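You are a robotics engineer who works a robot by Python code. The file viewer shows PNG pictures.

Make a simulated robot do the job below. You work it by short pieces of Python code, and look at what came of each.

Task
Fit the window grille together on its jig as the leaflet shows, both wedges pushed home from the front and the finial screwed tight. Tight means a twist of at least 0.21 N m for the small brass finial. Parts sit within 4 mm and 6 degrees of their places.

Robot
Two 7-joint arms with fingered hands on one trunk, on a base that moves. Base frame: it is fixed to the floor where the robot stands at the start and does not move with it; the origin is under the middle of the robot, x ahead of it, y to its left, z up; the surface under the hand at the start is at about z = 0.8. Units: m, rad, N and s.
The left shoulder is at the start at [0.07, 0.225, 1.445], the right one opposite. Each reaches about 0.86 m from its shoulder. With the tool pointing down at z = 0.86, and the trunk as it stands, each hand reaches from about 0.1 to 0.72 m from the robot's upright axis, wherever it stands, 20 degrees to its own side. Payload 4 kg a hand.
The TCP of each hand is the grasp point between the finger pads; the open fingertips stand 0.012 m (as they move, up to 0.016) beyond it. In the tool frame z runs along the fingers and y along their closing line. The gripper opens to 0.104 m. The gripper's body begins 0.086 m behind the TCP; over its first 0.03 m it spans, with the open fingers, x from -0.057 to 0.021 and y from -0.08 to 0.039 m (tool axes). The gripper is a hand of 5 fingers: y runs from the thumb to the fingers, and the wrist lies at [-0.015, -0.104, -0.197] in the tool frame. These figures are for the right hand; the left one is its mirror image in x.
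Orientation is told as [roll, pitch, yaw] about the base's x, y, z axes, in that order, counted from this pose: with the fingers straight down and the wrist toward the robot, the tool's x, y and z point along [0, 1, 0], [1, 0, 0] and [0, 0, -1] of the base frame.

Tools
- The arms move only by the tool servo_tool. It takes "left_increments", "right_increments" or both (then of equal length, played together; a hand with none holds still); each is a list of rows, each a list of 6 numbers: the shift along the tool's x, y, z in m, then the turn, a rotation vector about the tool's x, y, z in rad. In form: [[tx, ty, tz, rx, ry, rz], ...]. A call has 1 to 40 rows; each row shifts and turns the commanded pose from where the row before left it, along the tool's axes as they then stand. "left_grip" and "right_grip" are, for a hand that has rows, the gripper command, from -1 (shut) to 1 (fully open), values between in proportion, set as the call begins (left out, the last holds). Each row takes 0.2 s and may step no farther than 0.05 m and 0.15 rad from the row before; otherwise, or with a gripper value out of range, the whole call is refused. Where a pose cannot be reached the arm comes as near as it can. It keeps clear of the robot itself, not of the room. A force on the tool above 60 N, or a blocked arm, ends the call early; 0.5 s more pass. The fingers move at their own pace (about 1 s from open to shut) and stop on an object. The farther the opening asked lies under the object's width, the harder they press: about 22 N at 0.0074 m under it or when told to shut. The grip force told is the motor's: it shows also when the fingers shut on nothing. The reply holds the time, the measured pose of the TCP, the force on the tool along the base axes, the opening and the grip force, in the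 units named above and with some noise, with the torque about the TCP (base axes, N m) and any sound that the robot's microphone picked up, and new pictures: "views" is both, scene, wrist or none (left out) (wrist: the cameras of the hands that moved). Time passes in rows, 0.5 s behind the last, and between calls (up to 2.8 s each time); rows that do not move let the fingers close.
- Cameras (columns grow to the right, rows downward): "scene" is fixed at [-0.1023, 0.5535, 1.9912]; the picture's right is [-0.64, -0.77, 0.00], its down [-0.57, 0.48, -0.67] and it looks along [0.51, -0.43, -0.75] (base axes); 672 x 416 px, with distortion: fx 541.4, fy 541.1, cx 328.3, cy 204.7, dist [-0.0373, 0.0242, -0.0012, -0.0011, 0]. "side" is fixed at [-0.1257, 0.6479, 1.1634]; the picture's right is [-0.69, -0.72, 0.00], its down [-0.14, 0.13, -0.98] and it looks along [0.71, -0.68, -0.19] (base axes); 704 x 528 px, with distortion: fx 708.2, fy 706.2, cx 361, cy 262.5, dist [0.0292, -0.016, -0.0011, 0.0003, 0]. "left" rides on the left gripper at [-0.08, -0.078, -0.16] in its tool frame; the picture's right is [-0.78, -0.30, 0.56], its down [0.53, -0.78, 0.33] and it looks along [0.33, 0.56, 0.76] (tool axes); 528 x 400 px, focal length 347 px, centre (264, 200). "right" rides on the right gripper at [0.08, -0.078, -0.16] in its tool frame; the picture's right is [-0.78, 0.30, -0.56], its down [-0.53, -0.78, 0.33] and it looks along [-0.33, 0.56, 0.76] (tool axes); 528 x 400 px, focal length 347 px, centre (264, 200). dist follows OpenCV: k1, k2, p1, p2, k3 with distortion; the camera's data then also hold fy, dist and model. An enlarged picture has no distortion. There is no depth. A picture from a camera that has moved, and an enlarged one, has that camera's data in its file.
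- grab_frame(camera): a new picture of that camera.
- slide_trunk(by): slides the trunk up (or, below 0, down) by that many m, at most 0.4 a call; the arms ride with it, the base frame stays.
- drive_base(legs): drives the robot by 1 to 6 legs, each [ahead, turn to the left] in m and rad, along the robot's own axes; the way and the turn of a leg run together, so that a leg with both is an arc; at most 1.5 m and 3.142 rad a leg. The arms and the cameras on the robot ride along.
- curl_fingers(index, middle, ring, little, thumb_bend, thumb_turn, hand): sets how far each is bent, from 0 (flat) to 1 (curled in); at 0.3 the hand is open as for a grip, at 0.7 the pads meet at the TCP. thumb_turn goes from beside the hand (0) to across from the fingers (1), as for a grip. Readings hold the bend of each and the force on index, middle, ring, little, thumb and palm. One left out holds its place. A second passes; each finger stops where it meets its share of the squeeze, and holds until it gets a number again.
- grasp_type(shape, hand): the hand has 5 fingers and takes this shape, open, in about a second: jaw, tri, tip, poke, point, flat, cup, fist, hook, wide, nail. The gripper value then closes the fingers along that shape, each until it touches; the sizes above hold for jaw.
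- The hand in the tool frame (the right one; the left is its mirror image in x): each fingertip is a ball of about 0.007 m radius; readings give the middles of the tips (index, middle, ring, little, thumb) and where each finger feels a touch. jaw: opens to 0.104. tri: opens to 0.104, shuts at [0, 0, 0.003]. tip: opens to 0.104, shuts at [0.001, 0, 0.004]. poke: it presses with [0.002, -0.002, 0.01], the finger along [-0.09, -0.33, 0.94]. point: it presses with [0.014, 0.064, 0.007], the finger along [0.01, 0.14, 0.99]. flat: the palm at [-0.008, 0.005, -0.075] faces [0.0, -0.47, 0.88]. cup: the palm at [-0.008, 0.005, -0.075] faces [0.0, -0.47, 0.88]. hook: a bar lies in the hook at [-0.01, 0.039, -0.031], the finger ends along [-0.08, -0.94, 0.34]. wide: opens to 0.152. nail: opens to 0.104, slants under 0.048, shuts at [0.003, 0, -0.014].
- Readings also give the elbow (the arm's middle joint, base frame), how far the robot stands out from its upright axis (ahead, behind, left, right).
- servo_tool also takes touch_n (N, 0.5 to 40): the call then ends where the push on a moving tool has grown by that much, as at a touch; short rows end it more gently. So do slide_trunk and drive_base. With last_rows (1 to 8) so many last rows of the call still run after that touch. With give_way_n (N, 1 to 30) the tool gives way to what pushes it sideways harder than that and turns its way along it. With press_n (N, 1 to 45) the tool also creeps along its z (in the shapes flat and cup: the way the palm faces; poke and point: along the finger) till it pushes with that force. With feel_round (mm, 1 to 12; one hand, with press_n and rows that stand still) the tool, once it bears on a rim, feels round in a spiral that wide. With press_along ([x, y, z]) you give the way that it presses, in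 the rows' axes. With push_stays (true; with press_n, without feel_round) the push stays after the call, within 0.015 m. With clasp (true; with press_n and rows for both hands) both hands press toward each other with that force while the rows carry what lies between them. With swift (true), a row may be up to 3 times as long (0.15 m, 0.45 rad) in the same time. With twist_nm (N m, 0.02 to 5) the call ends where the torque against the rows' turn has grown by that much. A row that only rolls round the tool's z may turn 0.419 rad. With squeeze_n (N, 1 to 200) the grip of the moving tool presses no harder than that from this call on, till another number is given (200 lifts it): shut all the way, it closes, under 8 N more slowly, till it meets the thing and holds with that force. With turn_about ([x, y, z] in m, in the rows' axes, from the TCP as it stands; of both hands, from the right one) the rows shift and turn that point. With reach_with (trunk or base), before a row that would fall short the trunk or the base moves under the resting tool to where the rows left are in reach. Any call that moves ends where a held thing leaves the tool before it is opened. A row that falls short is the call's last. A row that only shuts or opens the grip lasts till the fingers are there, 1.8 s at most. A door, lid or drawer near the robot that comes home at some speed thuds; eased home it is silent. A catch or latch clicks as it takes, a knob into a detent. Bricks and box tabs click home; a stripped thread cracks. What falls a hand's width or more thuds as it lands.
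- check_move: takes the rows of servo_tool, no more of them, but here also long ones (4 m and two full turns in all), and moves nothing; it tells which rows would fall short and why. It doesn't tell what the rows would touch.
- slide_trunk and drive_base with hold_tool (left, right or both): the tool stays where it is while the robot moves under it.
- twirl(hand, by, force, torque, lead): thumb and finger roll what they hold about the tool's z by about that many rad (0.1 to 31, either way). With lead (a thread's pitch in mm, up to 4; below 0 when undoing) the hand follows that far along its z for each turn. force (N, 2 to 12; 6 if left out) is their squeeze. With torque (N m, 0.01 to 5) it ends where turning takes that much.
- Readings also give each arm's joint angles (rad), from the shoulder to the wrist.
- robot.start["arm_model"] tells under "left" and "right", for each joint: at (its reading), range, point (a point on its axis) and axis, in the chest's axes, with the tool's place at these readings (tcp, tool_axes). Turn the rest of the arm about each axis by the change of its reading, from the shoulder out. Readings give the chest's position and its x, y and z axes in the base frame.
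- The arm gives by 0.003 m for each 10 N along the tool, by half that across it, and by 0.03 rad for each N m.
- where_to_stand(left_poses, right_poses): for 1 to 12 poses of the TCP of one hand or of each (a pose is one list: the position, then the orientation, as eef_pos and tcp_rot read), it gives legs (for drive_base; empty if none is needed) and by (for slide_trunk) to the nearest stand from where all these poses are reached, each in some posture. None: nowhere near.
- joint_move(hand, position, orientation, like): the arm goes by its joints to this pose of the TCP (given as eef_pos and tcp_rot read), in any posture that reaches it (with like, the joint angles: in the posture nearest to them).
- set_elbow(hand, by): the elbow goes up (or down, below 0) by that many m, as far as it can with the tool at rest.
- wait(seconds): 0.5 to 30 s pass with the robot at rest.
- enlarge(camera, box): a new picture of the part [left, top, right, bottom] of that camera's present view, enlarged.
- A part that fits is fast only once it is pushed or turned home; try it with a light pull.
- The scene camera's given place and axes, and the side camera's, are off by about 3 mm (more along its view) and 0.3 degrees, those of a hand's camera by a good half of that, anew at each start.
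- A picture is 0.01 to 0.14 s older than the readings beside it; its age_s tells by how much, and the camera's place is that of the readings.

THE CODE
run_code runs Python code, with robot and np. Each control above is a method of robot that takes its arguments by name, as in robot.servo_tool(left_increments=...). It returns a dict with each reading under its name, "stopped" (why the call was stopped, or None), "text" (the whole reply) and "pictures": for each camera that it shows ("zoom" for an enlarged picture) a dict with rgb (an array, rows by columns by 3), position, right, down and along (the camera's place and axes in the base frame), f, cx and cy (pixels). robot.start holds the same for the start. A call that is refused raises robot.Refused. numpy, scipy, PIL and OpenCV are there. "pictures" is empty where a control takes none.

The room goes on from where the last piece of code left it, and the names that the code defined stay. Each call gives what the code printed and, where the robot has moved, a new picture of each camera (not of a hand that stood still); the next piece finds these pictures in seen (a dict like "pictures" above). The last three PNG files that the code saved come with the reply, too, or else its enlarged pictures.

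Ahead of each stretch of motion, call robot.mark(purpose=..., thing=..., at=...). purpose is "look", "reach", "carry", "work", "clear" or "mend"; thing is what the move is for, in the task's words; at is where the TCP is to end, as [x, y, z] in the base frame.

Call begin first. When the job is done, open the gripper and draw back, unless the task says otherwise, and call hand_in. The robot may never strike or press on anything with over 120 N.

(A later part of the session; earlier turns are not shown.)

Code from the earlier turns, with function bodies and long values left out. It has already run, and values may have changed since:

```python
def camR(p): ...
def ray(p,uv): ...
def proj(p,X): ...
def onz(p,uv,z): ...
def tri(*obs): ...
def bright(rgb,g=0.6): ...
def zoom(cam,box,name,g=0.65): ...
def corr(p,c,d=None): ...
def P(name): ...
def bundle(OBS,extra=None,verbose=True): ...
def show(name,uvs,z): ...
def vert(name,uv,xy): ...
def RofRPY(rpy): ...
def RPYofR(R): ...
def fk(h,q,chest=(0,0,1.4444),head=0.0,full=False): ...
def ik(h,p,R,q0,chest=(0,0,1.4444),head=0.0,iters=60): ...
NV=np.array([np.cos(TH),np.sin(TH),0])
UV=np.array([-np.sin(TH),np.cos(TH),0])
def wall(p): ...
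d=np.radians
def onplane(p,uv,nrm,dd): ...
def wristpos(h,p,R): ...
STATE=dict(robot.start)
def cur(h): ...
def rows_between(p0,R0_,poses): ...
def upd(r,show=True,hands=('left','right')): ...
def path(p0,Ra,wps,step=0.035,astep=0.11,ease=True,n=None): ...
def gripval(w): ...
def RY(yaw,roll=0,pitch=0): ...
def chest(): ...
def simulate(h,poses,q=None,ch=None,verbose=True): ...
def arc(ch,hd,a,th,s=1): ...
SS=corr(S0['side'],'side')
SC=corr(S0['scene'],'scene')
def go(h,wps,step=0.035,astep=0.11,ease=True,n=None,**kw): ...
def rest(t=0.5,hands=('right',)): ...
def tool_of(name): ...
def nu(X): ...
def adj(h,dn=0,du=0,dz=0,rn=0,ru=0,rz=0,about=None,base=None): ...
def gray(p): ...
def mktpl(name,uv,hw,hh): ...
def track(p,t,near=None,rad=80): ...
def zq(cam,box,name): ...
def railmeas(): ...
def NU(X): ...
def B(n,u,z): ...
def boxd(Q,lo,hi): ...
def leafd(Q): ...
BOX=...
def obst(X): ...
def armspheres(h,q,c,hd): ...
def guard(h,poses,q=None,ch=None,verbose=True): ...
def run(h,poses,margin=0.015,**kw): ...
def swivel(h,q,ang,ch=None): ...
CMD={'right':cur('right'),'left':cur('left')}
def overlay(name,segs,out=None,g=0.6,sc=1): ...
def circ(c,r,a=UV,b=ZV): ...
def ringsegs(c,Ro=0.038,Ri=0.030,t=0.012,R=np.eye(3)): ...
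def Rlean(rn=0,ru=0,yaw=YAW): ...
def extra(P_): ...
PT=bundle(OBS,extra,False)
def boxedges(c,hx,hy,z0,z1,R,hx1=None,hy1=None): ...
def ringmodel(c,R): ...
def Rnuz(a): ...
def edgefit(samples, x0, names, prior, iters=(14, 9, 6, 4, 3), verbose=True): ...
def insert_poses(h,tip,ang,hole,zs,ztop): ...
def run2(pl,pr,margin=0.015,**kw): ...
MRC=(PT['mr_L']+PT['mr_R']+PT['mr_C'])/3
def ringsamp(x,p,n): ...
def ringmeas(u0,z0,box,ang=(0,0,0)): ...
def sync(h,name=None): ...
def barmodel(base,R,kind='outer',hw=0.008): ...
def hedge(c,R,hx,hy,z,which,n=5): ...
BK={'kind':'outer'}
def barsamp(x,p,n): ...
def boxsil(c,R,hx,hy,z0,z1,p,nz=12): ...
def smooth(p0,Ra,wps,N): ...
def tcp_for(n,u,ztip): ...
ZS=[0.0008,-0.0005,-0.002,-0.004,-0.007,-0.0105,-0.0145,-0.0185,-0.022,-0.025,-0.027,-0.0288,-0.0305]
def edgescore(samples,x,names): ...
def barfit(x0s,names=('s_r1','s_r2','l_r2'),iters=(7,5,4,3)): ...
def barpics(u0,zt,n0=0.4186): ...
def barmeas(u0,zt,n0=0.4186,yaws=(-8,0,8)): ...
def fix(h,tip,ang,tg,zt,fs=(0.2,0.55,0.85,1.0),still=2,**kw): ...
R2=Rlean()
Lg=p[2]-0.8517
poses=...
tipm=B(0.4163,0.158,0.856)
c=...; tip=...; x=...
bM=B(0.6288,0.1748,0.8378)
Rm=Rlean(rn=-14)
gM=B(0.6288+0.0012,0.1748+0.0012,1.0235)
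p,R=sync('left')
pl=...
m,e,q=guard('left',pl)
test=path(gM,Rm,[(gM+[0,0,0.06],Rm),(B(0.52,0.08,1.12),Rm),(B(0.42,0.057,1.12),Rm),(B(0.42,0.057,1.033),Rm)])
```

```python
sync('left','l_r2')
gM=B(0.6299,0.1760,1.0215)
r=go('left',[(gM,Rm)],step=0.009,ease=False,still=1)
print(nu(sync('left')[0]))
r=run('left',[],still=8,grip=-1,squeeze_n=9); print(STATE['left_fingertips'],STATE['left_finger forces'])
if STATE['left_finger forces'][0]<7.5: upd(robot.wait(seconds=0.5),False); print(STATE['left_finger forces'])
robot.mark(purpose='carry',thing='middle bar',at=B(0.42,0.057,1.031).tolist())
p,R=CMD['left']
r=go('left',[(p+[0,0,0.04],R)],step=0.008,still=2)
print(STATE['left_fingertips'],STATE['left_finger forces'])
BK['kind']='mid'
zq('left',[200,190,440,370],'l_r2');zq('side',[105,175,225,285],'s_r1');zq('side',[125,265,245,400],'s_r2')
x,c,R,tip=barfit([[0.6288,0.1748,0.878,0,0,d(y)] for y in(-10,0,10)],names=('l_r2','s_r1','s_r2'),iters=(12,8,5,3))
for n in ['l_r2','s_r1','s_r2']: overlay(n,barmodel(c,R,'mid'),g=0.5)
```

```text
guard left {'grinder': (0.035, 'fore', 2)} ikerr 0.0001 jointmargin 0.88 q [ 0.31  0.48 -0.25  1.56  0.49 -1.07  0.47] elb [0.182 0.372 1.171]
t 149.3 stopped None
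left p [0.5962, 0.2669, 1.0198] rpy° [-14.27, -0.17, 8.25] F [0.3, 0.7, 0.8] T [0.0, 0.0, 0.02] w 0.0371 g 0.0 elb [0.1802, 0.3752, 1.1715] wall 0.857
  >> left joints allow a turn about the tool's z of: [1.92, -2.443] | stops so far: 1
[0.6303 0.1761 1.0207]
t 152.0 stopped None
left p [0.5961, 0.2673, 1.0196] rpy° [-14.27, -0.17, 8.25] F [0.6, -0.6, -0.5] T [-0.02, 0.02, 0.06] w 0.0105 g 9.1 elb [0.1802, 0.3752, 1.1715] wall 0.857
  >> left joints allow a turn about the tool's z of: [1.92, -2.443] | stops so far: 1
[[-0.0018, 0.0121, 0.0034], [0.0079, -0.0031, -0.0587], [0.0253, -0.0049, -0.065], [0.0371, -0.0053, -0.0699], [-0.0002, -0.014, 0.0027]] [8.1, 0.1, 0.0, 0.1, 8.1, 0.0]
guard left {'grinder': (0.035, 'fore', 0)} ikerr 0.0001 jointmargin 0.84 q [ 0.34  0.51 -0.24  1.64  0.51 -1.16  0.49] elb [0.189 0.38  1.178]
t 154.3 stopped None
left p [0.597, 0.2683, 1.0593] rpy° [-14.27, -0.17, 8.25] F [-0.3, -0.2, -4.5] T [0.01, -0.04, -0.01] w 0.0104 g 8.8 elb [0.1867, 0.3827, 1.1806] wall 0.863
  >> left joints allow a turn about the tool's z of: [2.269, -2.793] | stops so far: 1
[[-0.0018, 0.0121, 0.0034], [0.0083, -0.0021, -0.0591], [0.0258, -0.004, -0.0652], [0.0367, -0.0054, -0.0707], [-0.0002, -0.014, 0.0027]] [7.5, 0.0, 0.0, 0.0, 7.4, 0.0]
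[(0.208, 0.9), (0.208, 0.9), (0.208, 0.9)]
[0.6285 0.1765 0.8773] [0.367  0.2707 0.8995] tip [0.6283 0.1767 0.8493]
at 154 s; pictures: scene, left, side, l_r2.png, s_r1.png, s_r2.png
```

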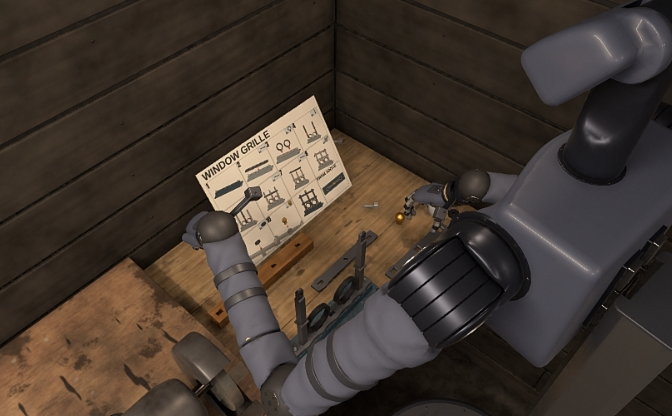

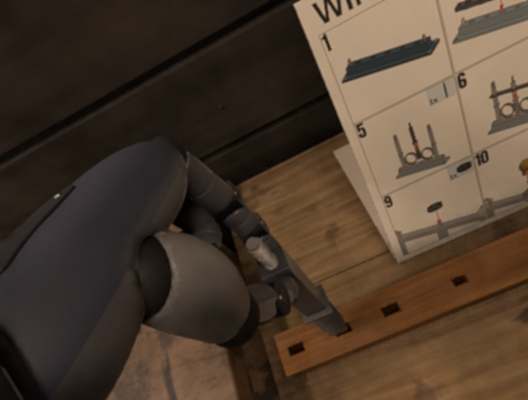

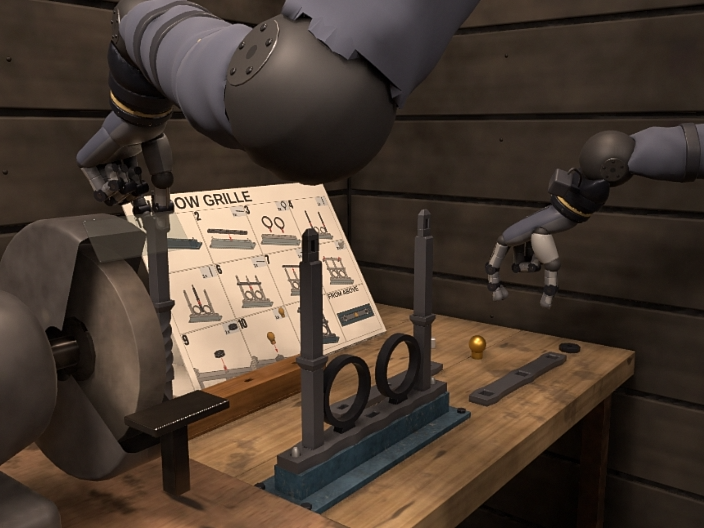

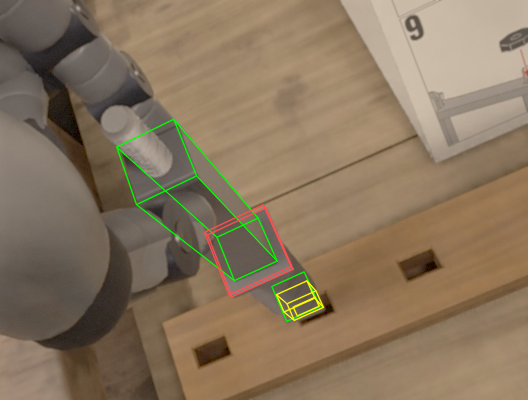

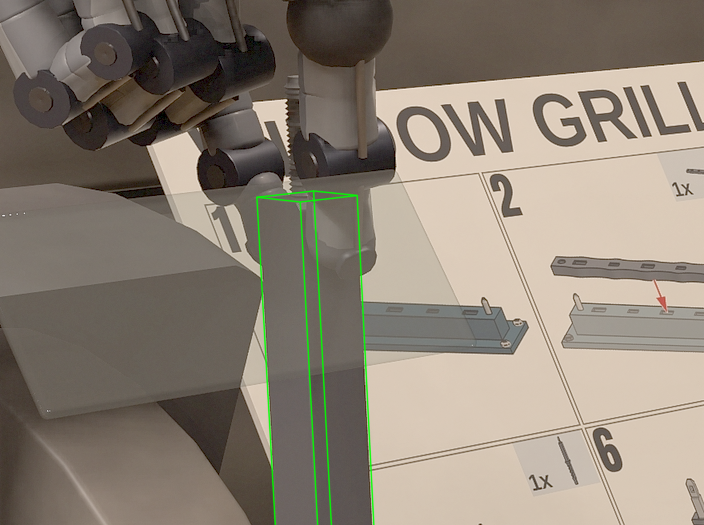

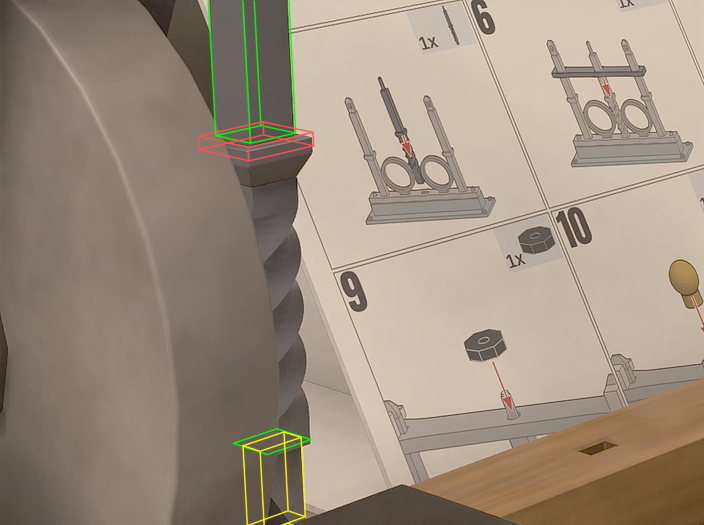

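```python
p,R=sync('left','l_r2'); Lg=p[2]-0.8493; print(nu(p),Lg)
poses=smooth(p,Rm,[(B(0.59,0.145,0.88+Lg),Rm),(B(0.51,0.07,0.912+Lg),Rm),(B(0.45,0.057,0.912+Lg),Rm),(B(0.4203,0.0565,0.897+Lg),Rm)],19)
r=run('left',poses,still=3)
for i in range(2):
    x,c,R,tip=barmeas(0.056,0.897,yaws=(0,))
    if i<1: upd(robot.wait(seconds=0.6),False)
for n in ['s_r1','s_r2','l_r2']: overlay(n,barmodel(c,R,'mid'),g=0.5)
```

```text
[0.6294 0.1768 1.0602] 0.21085973371392186
guard left {'grinder': (0.046, 'fore', 0)} ikerr 0.0001 jointmargin 0.13 q [ 0.02  0.4  -0.49  2.38  0.07 -1.57  0.89] elb [0.097 0.345 1.139]
t 158.8 stopped None
left p [0.4074, 0.1169, 1.1084] rpy° [-14.04, 0.0, 8.48] F [-0.4, 0.3, -4.6] T [-0.01, -0.01, -0.01] w 0.0104 g 9.3 elb [0.0959, 0.3482, 1.1406] wall 0.842
  >> left joints allow a turn about the tool's z of: [4.538, -0.698] | stops so far: 1
[(0.234, 0.8), (0.233, 0.7), (0.233, 0.8), (0.183, 1.0), (0.17, -0.3)]
[0.4194 0.0551 0.9243] [0.3908 0.4653 0.7701] tip [0.4192 0.0553 0.8963]
tcp [0.421  0.0554 1.1083] [[-0.0018, 0.0121, 0.0034], [0.0083, -0.0021, -0.0591], [0.0258, -0.004, -0.0652], [0.0367, -0.0054, -0.0707], [-0.001, -0.0143, 0.0027]] [7.4, 0.1, 0.0, 0.0, 7.4, 0.1]
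[(0.226, -0.4), (0.226, -0.3), (0.225, -0.3), (0.161, -1.3), (0.161, 0.2)]
[0.4205 0.055  0.9245] [ 0.2563  0.0918 -0.3561] tip [0.4205 0.0552 0.8965]
tcp [0.4211 0.0553 1.1084] [[-0.0018, 0.0121, 0.0034], [0.0083, -0.0021, -0.0591], [0.0258, -0.004, -0.0652], [0.0367, -0.0054, -0.0707], [0.0002, -0.0142, 0.003]] [7.5, 0.0, 0.1, 0.0, 7.5, 0.1]
at 159 s; pictures: scene, left, side, s_r1.png, s_r2.png, l_r2.png
```

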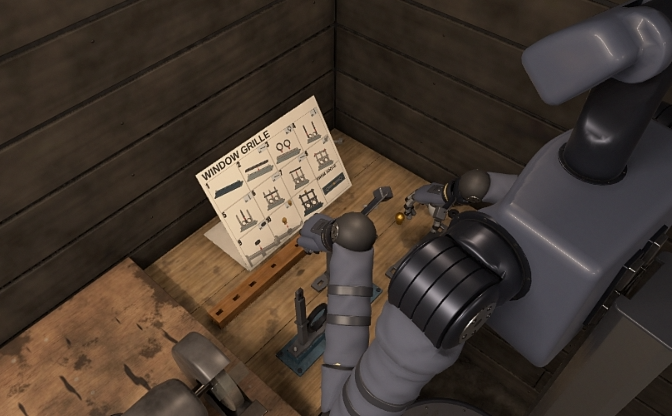

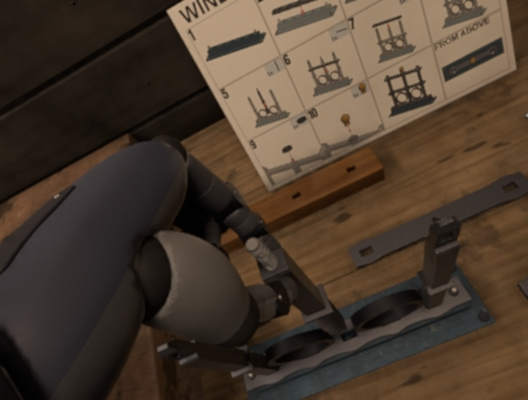

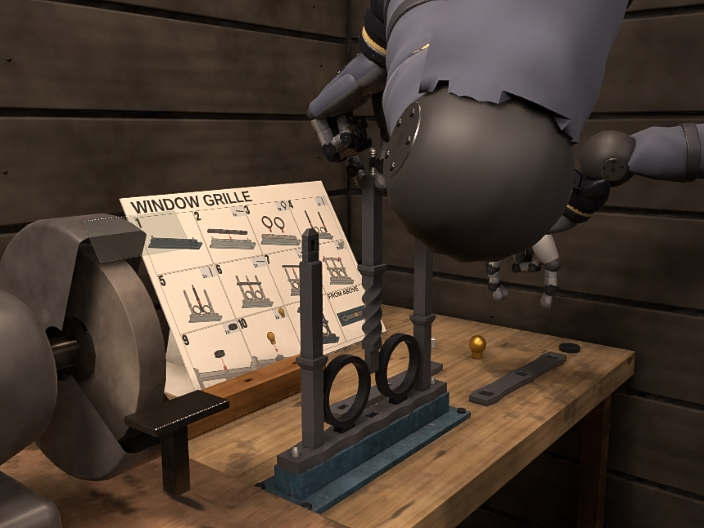

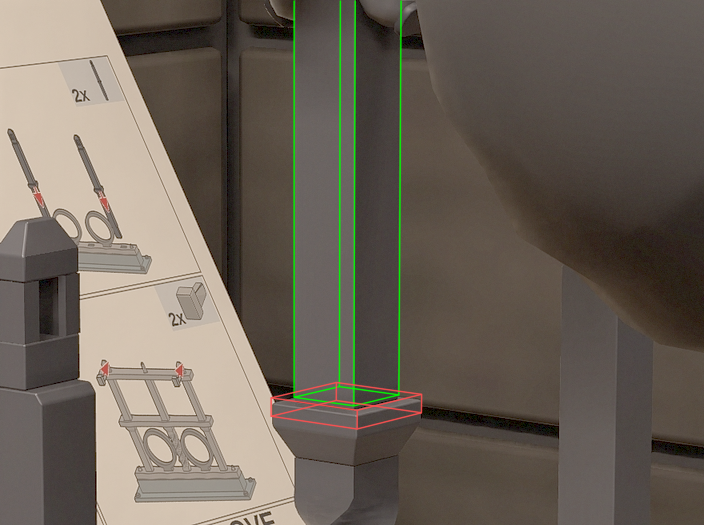

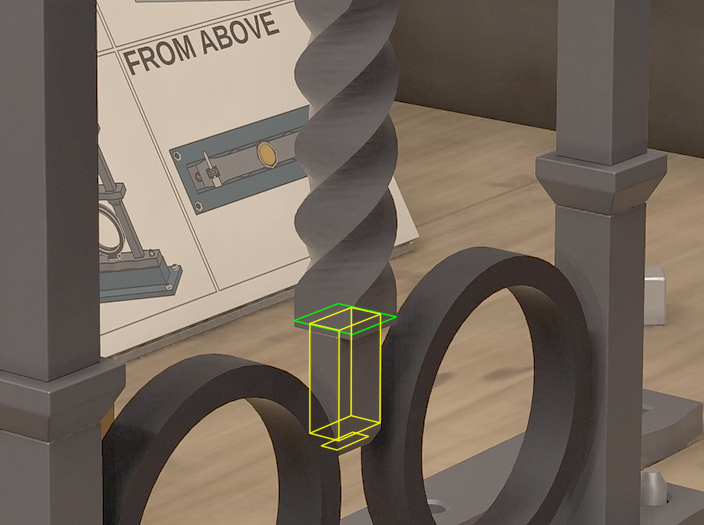

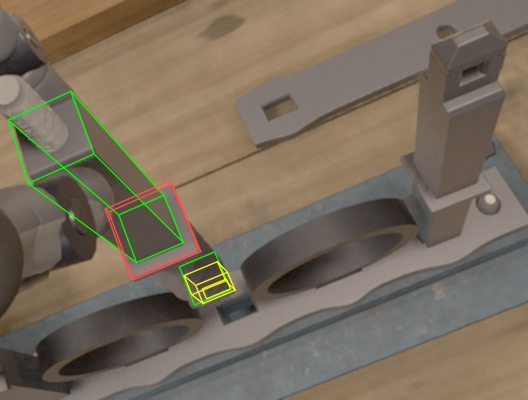

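```python
sync('left')
tipm=B(0.4198,0.0553,0.896)
r=run('left',insert_poses('left',tipm,np.zeros(3),(0.4188,0.0558),[0.047,0.043,0.038,0.033,0.028,0.023,0.018,0.013,0.009,0.006,0.004,0.003],0.8466),touch_n=4,still=1)
x,c,R,tip=barmeas(0.056,sync('left')[0][2]-0.2122,yaws=(0,))
if not r['stopped'] and np.hypot(tip@NV-0.4188,tip@UV-0.0558)<0.0025 and abs(x[5])<d(4):
    r=run('left',insert_poses('left',tip,x[3:]*[0,0,0.7],(0.4188*0.7+0.3*tip@NV,0.0558*0.7+0.3*tip@UV),[0.002]+ZS,0.8466),touch_n=6)
    x,c,R,tip=barmeas(0.056,sync('left')[0][2]-0.2115,yaws=(0,))
for n in ['s_r1','s_r2','l_r2']: overlay(n,barmodel(c,R,'mid'),g=0.5)
```

```text
guard left {} ikerr 0.0001 jointmargin 0.13 q [-0.07  0.42 -0.52  2.29  0.   -1.4   0.92] elb [0.074 0.352 1.141]
t 162.2 stopped None
left p [0.4048, 0.118, 1.0618] rpy° [-14.04, 0.0, 8.48] F [-0.7, -0.1, -4.5] T [0.01, -0.01, 0.0] w 0.0104 g 8.5 elb [0.0718, 0.3518, 1.1435] wall 0.849
  >> left joints allow a turn about the tool's z of: [4.538, -1.047] | stops so far: 1
[(0.207, 0.3), (0.205, 0.3), (0.204, 0.2), (0.203, 0.2), (0.197, 0.2)]
[0.419  0.0552 0.8787] [-0.1881 -0.123   0.2983] tip [0.419  0.0551 0.8507]
tcp [0.4205 0.0574 1.0614] [[-0.0018, 0.0121, 0.0034], [0.0083, -0.0021, -0.0591], [0.0258, -0.004, -0.0652], [0.0367, -0.0054, -0.0707], [0.0002, -0.0142, 0.003]] [7.6, 0.0, 0.0, 0.1, 7.5, 0.0]
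guard left {} ikerr 0.0000 jointmargin 0.23 q [-0.12  0.43 -0.52  2.21 -0.02 -1.27  0.92] elb [0.059 0.354 1.142]
t 165.7 stopped stopped in row 14 (left hand): the force on the tool changed by as much as was asked; the commanded pose now lies on the row's line, as far along as the tool got
left p [0.4058, 0.1184, 1.0319] rpy° [-14.04, 0.0, 8.48] F [0.3, 0.5, -2.7] T [0.03, -0.03, 0.02] w 0.0107 g 8.8 elb [0.0613, 0.3548, 1.1433] wall 0.854
  >> left joints allow a turn about the tool's z of: [5.236, -1.222] | stops so far: 1 | stopped in row 14 (left hand): the force on the tool changed by as much as was asked; the commanded pose now lies on the row's line, as far along as the tool got
[(0.194, 2.1), (0.194, 2.0), (0.194, 2.1), (0.193, 2.1), (0.193, 2.1)]
[0.4188 0.0557 0.8467] [-0.1128 -0.088   2.0774] tip [0.4189 0.0556 0.8187]
tcp [0.4188 0.0576 1.0308] [[-0.0018, 0.0121, 0.0034], [0.0083, -0.0021, -0.0591], [0.0258, -0.004, -0.0652], [0.0367, -0.0054, -0.0707], [-0.0014, -0.0141, 0.0025]] [7.9, 0.0, 0.1, 0.0, 7.8, 0.0]
at 166 s; pictures: scene, left, side, s_r1.png, s_r2.png, l_r2.png
```

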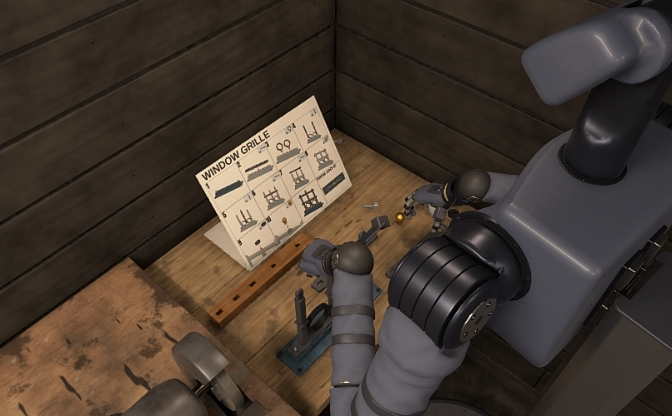

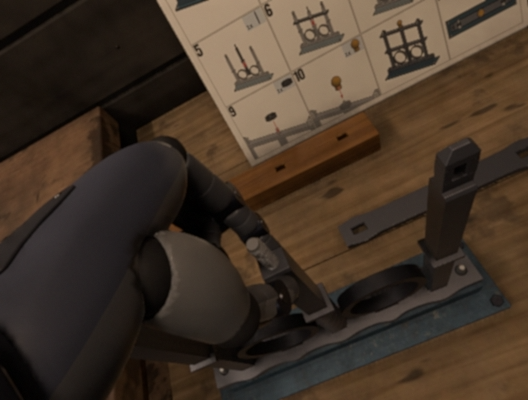

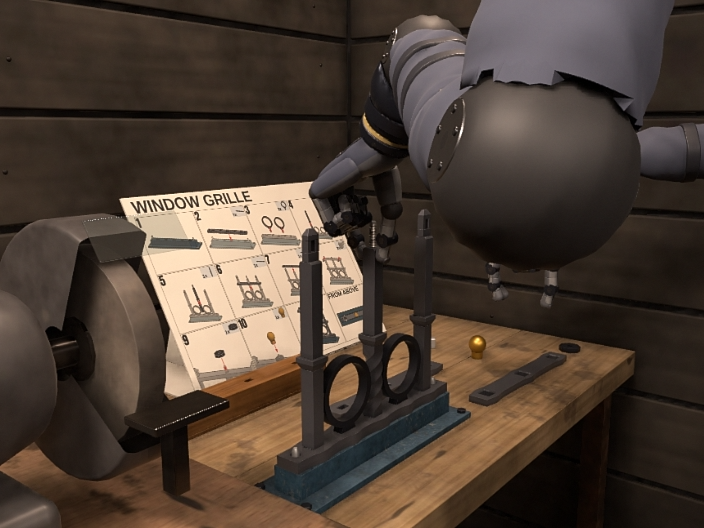

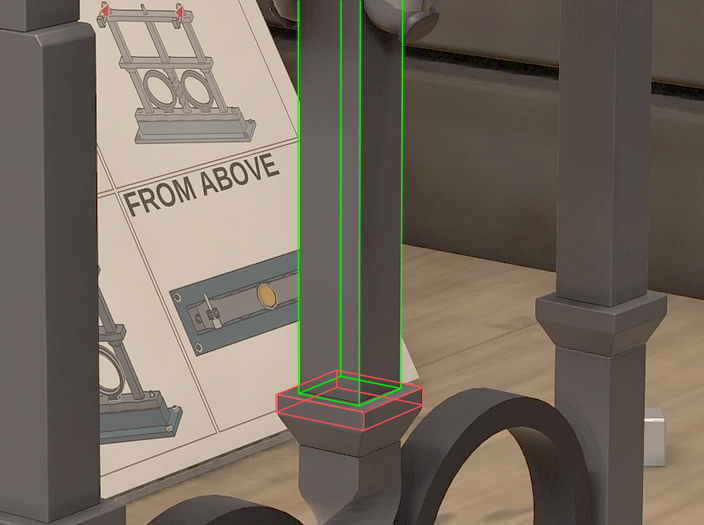

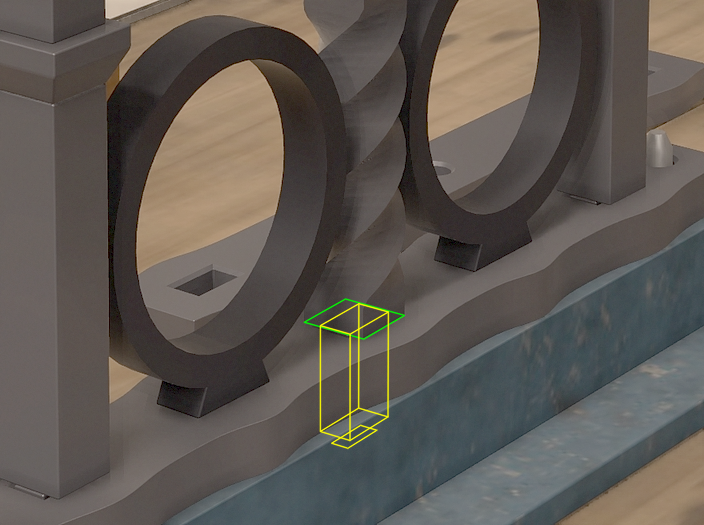

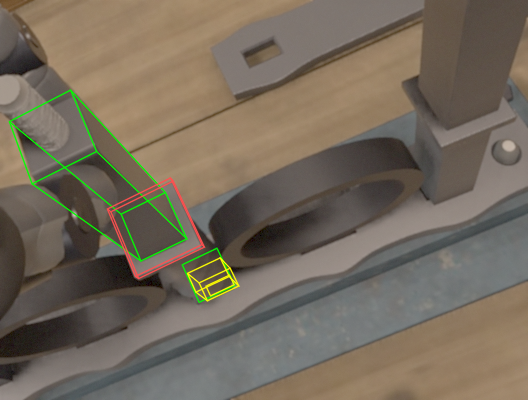

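```python
BOX.pop('rackbars');BOX['barM']=([0.407,0.044,0.8],[0.431,0.068,1.065])
def los(h,q,ch=None):
    X,rad,nm,_=armspheres(h,q,*(ch or chest())); out={}
    for cn,cam in(('side',SS),('scene',SC)):
        vals=[]
        for T in (B(0.4186,0.156,1.08),B(0.4186,0.056,1.08),B(0.4186,-0.044,1.08),B(0.4186,0.056,0.95)):
            o=cam['position'];v=T-o;L=np.linalg.norm(v);v/=L;t=np.clip((X-o)@v,0,L); vals.append(round(float((np.linalg.norm(X-o-t[:,None]*v,axis=1)-rad).min()),3))
        out[cn]=vals
    return out
p,R=sync('left')
def parkpath(tg,yaw): return [(p,R),(p+[0,0,0.002],R)]+path(p+[0,0,0.002],R,[(p+[0,0,0.05]+0.004*NV,R),(B(0.46,0.11,1.135),Rlean(rn=-10,yaw=-5)),(np.array(tg),RY(yaw))],step=0.04,astep=0.13)
for tg,yaw in [([0.50,0.33,1.22],-80),([0.48,0.36,1.20],-70),([0.50,0.38,1.24],-60),([0.52,0.43,1.22],-10),([0.50,0.30,1.20],-90)]:
    ps=parkpath(tg,yaw); m,e,q=guard('left',ps); print(tg,yaw,len(ps),los('left',q))
```

```text
guard left {} ikerr 0.0000 jointmargin 0.15 q [ 0.65  0.93 -0.3   1.61  1.63 -1.68 -1.  ] elb [0.214 0.486 1.298]
[0.5, 0.33, 1.22] -80 18 {'side': [0.134, 0.146, 0.153, 0.191], 'scene': [0.011, 0.028, 0.051, -0.005]}
guard left {} ikerr 0.0000 jointmargin 0.16 q [ 0.44  1.04 -0.18  1.7   1.65 -1.54 -0.92] elb [0.166 0.508 1.301]
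[0.48, 0.36, 1.2] -70 17 {'side': [0.125, 0.134, 0.143, 0.173], 'scene': [0.031, 0.04, 0.063, 0.006]}
guard left {} ikerr 0.0001 jointmargin 0.15 q [ 0.53  1.05 -0.14  1.66  1.6  -1.57 -0.76] elb [0.178 0.509 1.311]
[0.5, 0.38, 1.24] -60 15 {'side': [0.139, 0.148, 0.156, 0.188], 'scene': [0.024, 0.036, 0.058, 0.002]}
guard left {} ikerr 0.0000 jointmargin 0.15 q [ 0.27  1.03  0.07  1.84  1.08 -1.38  0.05] elb [0.141 0.508 1.288]
[0.52, 0.43, 1.22] -10 15 {'side': [0.105, 0.112, 0.12, 0.15], 'scene': [0.045, 0.049, 0.07, 0.015]}
guard left {} ikerr 0.0001 jointmargin 0.15 q [ 0.69  0.86 -0.39  1.59  1.63 -1.72 -1.11] elb [0.231 0.471 1.289]
[0.5, 0.3, 1.2] -90 19 {'side': [0.128, 0.142, 0.15, 0.19], 'scene': [0.006, 0.025, 0.047, -0.009]}
at 166 s; pictures: 409_zoom.png
```

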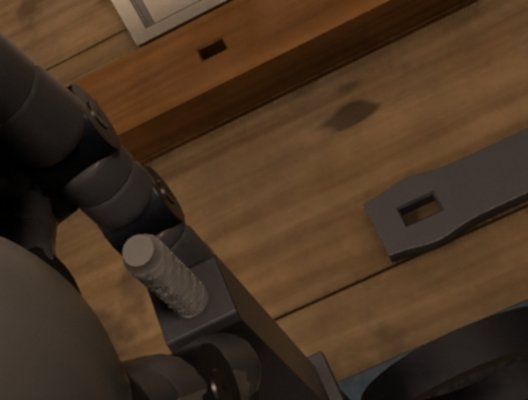

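```python
zq('right',[0,180,260,350],'r_v0')
a=onz(P('r_v0'),proj(P('r_v0'),PT['mr_C'])[0],0.811)
overlay('r_v0',[(PT[k][None],(0,255,0)) for k in('mr_L','mr_C','mr_Lf')],g=0.5)
robot.mark(purpose='reach',thing='middle rail',at=[0.421,-0.2046,0.8125])
pl=parkpath([0.48,0.36,1.20],-70)
sync('right')
dv=PT['mr_L']-PT['mr_R']; ym=np.degrees(np.arctan2(dv[1],dv[0]))-90; print(ym,MRC)
pr=path(*CMD['right'],[([MRC[0],MRC[1],0.84],RY(ym))],step=0.012)
r=run2(pl,pr,left_grip=gripval(0.04),right_grip=gripval(0.052))
zoom('right',[60,150,330,380],'r_v1',0.5);zoom('side',[450,290,590,415],'s_v2')
```

```text
5.8879568210823265 [ 0.4213 -0.2052  0.8103]
guard left {} ikerr 0.0000 jointmargin 0.16 q [ 0.44  1.04 -0.18  1.7   1.65 -1.54 -0.92] elb [0.166 0.508 1.301]
guard right {'wallR': (0.04, 'upper', 0)} ikerr 0.0000 jointmargin 0.65 q [-0.08  0.49 -0.57  1.59 -0.02 -0.7   0.65] elb [ 0.065 -0.369  1.149]
t 170.0 stopped None
left p [0.4822, 0.3592, 1.2015] rpy° [-0.06, -0.06, -69.9] F [0.6, -0.8, -0.3] T [0.0, 0.0, -0.01] w 0.0381 g 0.1 elb [0.1663, 0.5044, 1.2978] wall 0.986
right p [0.4202, -0.2061, 0.84] rpy° [0.17, -0.23, 5.84] F [0.1, 0.3, 0.8] T [-0.01, -0.01, -0.01] w 0.0516 g 0.0 elb [0.0607, -0.3703, 1.1498] wall 0.137
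  >> left joints allow a turn about the tool's z of: [2.443, -3.316] | right joints allow a turn about the tool's z of: [1.222, -0.698] | stops so far: 1
at 170 s; pictures: scene, right, left, side, r_v0.png, r_v1.png, s_v2.png
```

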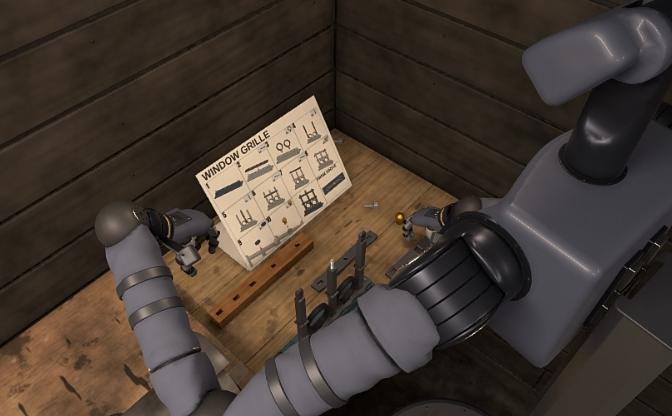

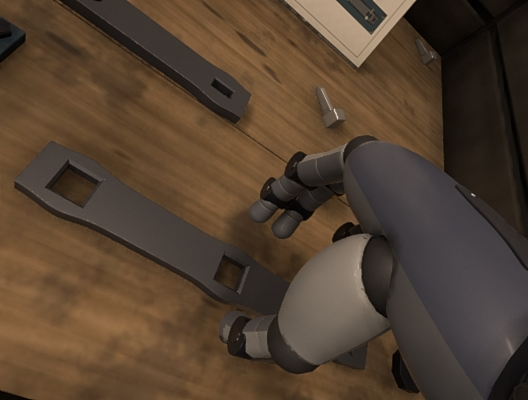

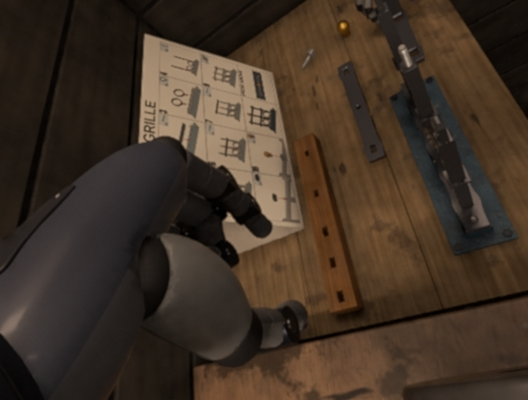

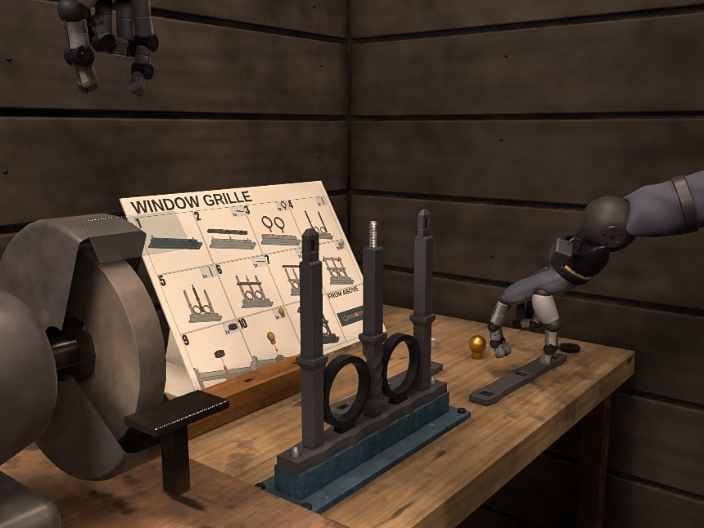

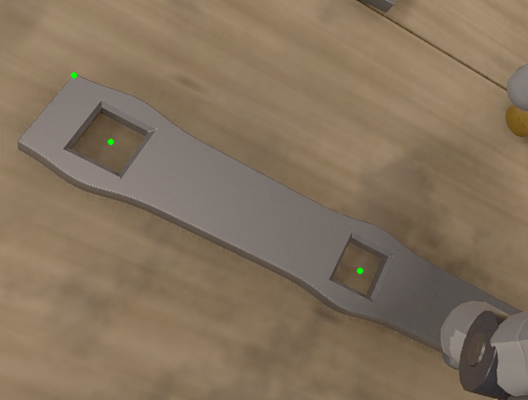

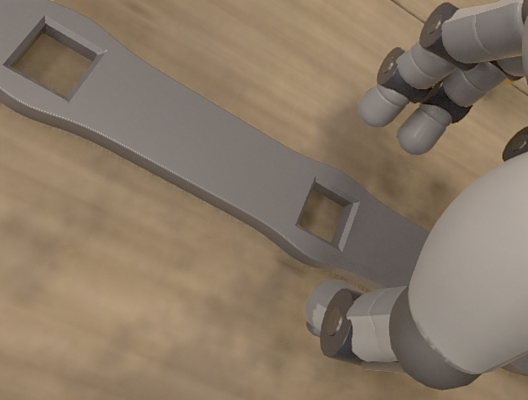

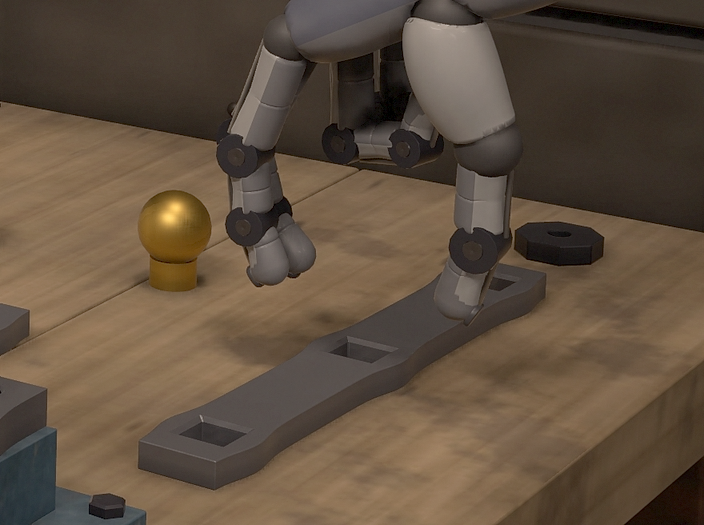

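```python
zoom('side',[475,225,635,365],'s_w1',0.5);zoom('scene',[125,190,235,285],'c_w2',0.5);zoom('scene',[395,185,485,255],'c_w3',0.5)
TOOLS={'s_w1':('right',sync('right')),'c_w3':('right',CMD['right']),'c_w2':('left',sync('left')),'s_b3':('right',tool_of('r_b1')),'s_handR':('right',tool_of('r_rail')),'c_handR':('right',tool_of('r_rail')),'s_handL':('left',tool_of('l_rack'))}
```

```text
at 170 s; pictures: s_w1.png, c_w2.png, c_w3.png
```

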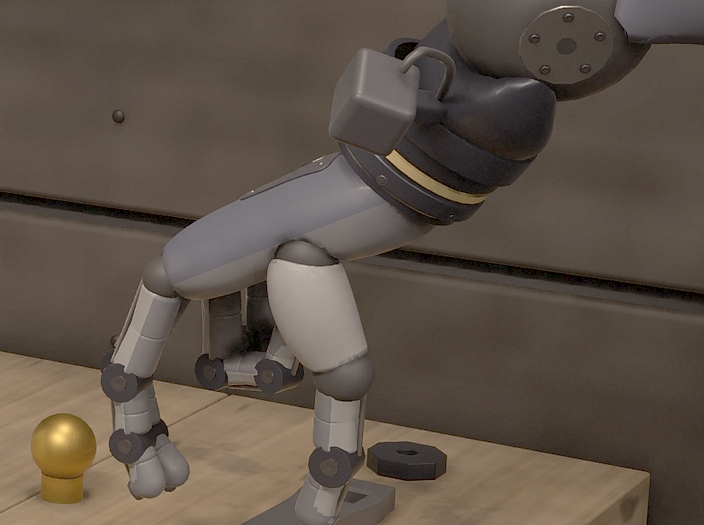

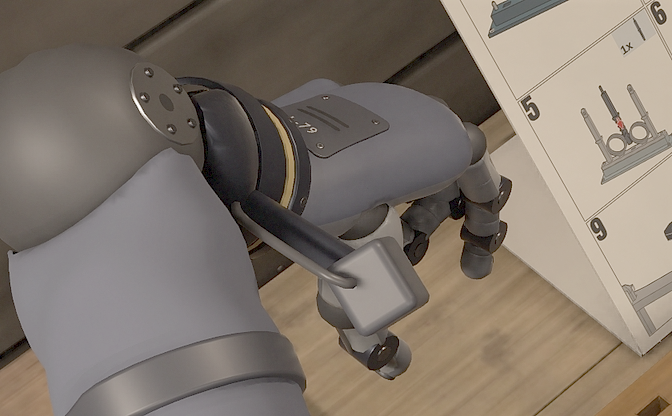

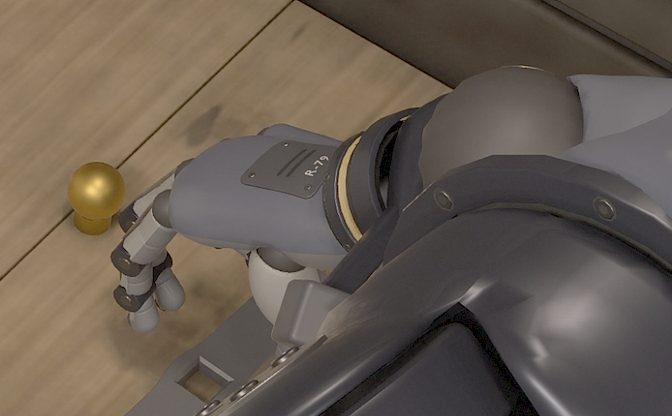

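```python
def toolcam(name):
    h,(p,R)=TOOLS[name]; c=dict(P(name)); M=np.diag([1 if h=='right' else -1,1,1])
    c['position']=M@R.T@(c['position']-p)
    for k in('right','down','along'): c[k]=M@R.T@np.array(c[k])
    return c
def ttri(*obs): return tri(*[(toolcam(n),uv) for n,uv in obs])
print('idxMCP',ttri(('s_w1',(162,275)),('c_w3',(168,209)),('c_w2',(467,143)),('s_handR',(183,259)),('c_handR',(187,186))))
print('litMCP',ttri(('s_b3',(451,220)),('s_handL',(186,297))))
print('idxPIP',ttri(('s_w1',(126,381)),('c_w3',(130,257))))
print('thumbCMC',ttri(('s_w1',(304,262)),('s_handR',(305,215)),('s_b3',(235,178))))
print('thumbMCP',ttri(('s_handR',(335,318)),('c_handR',(281,280)),('s_handL',(363,358))))
print('cam',ttri(('s_w1',(375,101)),('c_w2',(380,286)),('c_handR',(287,206))))
def tooloverlay(name,segs,sc=1.3):
    h,(p,R)=TOOLS[name]; M=np.diag([1 if h=='right' else -1,1,1]); overlay(name,[(p+np.array(X)@M@R.T,c) for X,c in segs],g=0.5,sc=sc)
t=np.linspace(0,2*np.pi,30)
segs=[]
for y,z in((0,-0.090),):
    for x0 in(0.007,-0.044): segs.append((np.c_[x0+0.013*np.cos(t),0*t+y,z+0.013*np.sin(t)],(0,255,0)))
for n in('s_b3','c_w3','s_w1'): tooloverlay(n,segs)
```

```text
idxMCP (array([ 0.0121,  0.0285, -0.0802]), [0.9, 0.7, 1.6, 0.2, 0.9])
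litMCP (array([-0.0506,  0.0169, -0.08  ]), [0.4, 0.4])
idxPIP (array([ 0.0141,  0.0423, -0.0367]), [0.6, 0.6])
thumbCMC (array([ 0.0099, -0.0287, -0.0949]), [0.6, 0.7, 0.2])
thumbMCP (array([ 0.0041, -0.0432, -0.052 ]), [0.9, 2.4, 1.8])
cam (array([ 0.0852, -0.0861, -0.1718]), [0.1, 1.1, 1.1])
at 170 s; pictures: s_b3.png, c_w3.png, s_w1.png
```

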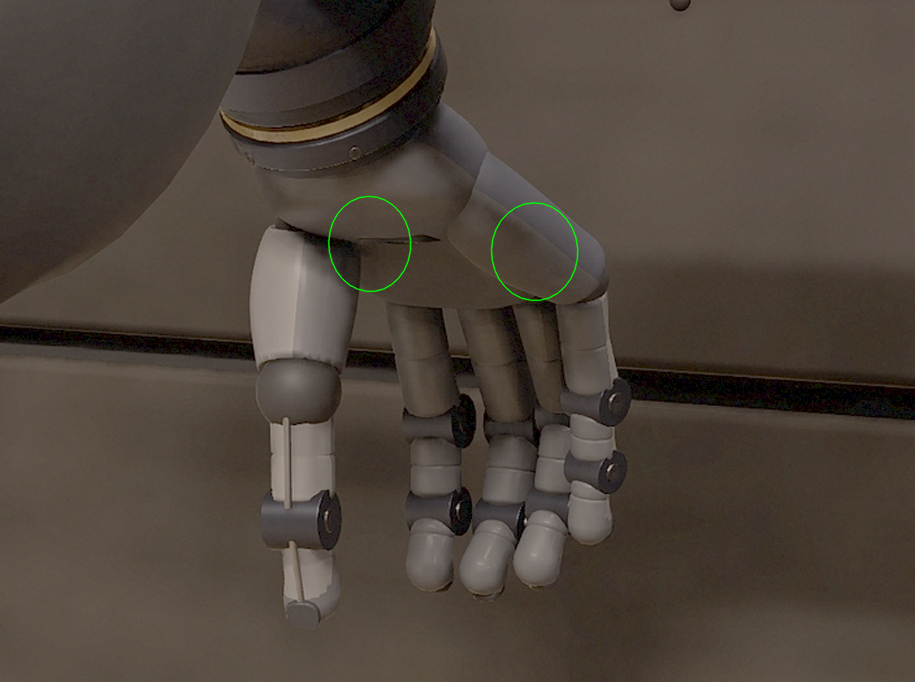

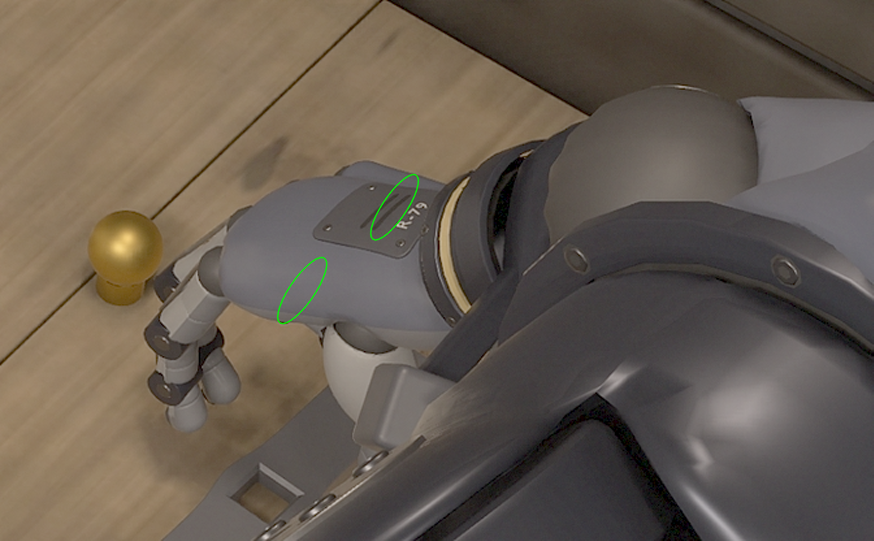

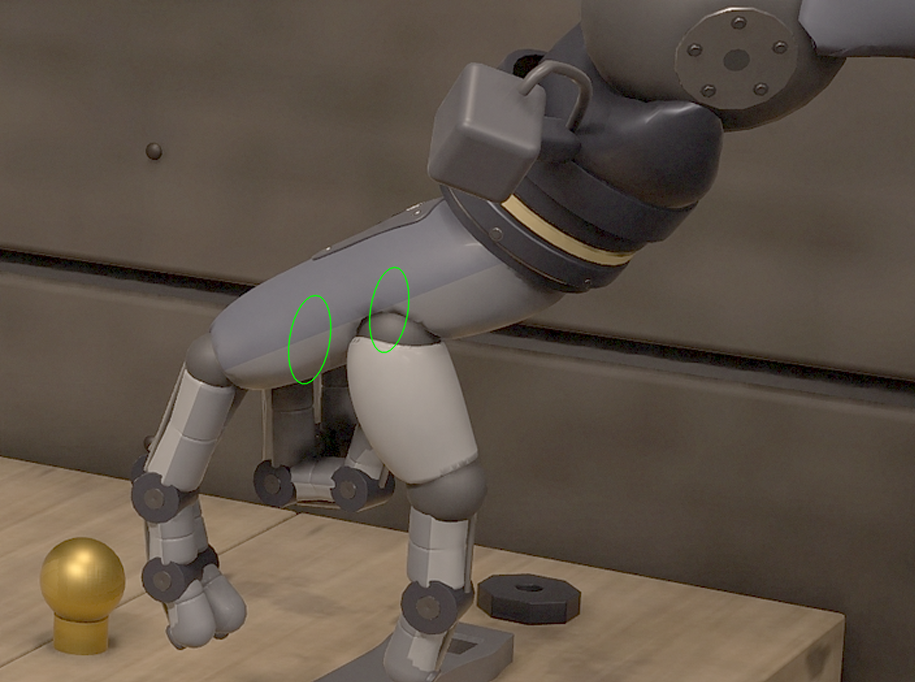

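```python
zr=0.8103
hl=onz(P('r_v1'),(54.5,58),zr);hc=onz(P('r_v1'),(328,214),zr);print(nu(hl),nu(hc),np.degrees(np.arctan2(*(hl-hc)[[1,0]]))-90)
Rg=RY(5.9); g=hc-0.002*Rg[:,0]+0.001*Rg[:,1]; g[2]=0.8165
sync('right')
r=go('right',[(g,Rg)],step=0.012,ease=False)
r=go('right',[(g-[0,0,0.0065],Rg)],step=0.002,ease=False,touch_n=2.5)
print(nu(sync('right')[0]))
r=run('right',[],still=8,grip=-1,squeeze_n=13); print(STATE['right_fingertips'],STATE['right_finger forces'])
if STATE['right_finger forces'][4]<10: upd(robot.wait(seconds=0.6),False); print(STATE['right_finger forces'])
robot.mark(purpose='carry',thing='middle rail',at=B(0.42,0.053,0.952).tolist())
p,R=sync('right')
r=go('right',[(p+[0,0,0.02],R)],step=0.005,still=2); print(STATE['right_fingertips'],STATE['right_finger forces'])
zoom('right',[20,120,330,350],'r_v1',0.5);zoom('side',[450,290,590,415],'s_v2')
```

```text
[ 0.3917 -0.1637  0.8103] [ 0.3875 -0.2644  0.8103] 6.035038347477553
guard right {} ikerr 0.0000 jointmargin 0.85 q [-0.07  0.45 -0.56  1.48 -0.03 -0.63  0.64] elb [ 0.069 -0.358  1.144]
t 170.8 stopped None
right p [0.4226, -0.2058, 0.8168] rpy° [-0.17, 0.17, 5.84] F [0.4, 0.9, -0.8] T [-0.03, 0.0, 0.0] w 0.0516 g 0.1 elb [0.0649, -0.3555, 1.146] wall 0.151
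  >> right joints allow a turn about the tool's z of: [1.047, -0.698] | stops so far: 1
guard right {} ikerr 0.0000 jointmargin 0.84 q [-0.06  0.44 -0.56  1.46 -0.04 -0.61  0.64] elb [ 0.07  -0.355  1.143]
t 172.4 stopped stopped in row 4 (right hand): the force on the tool changed by as much as was asked; the commanded pose now lies on the row's line, as far along as the tool got
right p [0.4236, -0.2052, 0.8132] rpy° [-0.17, 0.17, 5.84] F [-0.1, 0.5, -0.4] T [-0.03, 0.01, 0.02] w 0.0519 g 0.0 elb [0.0727, -0.3575, 1.145] wall 0.148
  >> right joints allow a turn about the tool's z of: [1.047, -0.698] | stops so far: 1 | stopped in row 4 (right hand): the force on the tool changed by as much as was asked; the commanded pose now lies on the row's line, as far along as the tool got
[ 0.3891 -0.2654  0.8126]
t 174.9 stopped None
right p [0.4235, -0.2061, 0.8149] rpy° [-0.17, 0.29, 5.84] F [0.3, -0.8, 0.2] T [0.0, 0.02, 0.01] w 0.0268 g 13.2 elb [0.0704, -0.3573, 1.1453] wall 0.148
  >> right joints allow a turn about the tool's z of: [1.047, -0.698] | stops so far: 1
[[0.0081, 0.0188, 0.0037], [-0.0086, 0.0188, 0.0049], [-0.0255, -0.0067, -0.0642], [-0.0353, -0.006, -0.0698], [-0.0007, -0.0232, 0.0033]] [6.6, 5.7, 0.0, 0.0, 12.4, 0.0]
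guard right {} ikerr 0.0000 jointmargin 0.85 q [-0.08  0.47 -0.56  1.56 -0.01 -0.68  0.63] elb [ 0.066 -0.365  1.147]
t 176.3 stopped stopped in row 5 (right hand): the held thing left the tool; the commanded pose is now the measured one
right p [0.4247, -0.2045, 0.8236] rpy° [-0.17, 0.17, 5.84] F [0.0, 0.2, -0.2] T [0.0, -0.03, -0.02] w 0.0064 g 0.0 elb [0.0701, -0.3586, 1.1453] wall 0.147
  >> right joints allow a turn about the tool's z of: [1.047, -0.698] | stops so far: 1 | stopped in row 5 (right hand): the held thing left the tool; the commanded pose is now the measured one
[[0.0089, 0.0105, 0.004], [-0.0075, 0.0099, 0.004], [-0.0255, -0.0086, -0.0559], [-0.0359, -0.0077, -0.0618], [0.0001, -0.0115, 0.0032]] [0.1, 0.0, 0.0, 0.0, 0.0, 0.1]
at 176 s; pictures: scene, right, side, r_v1.png, s_v2.png
```

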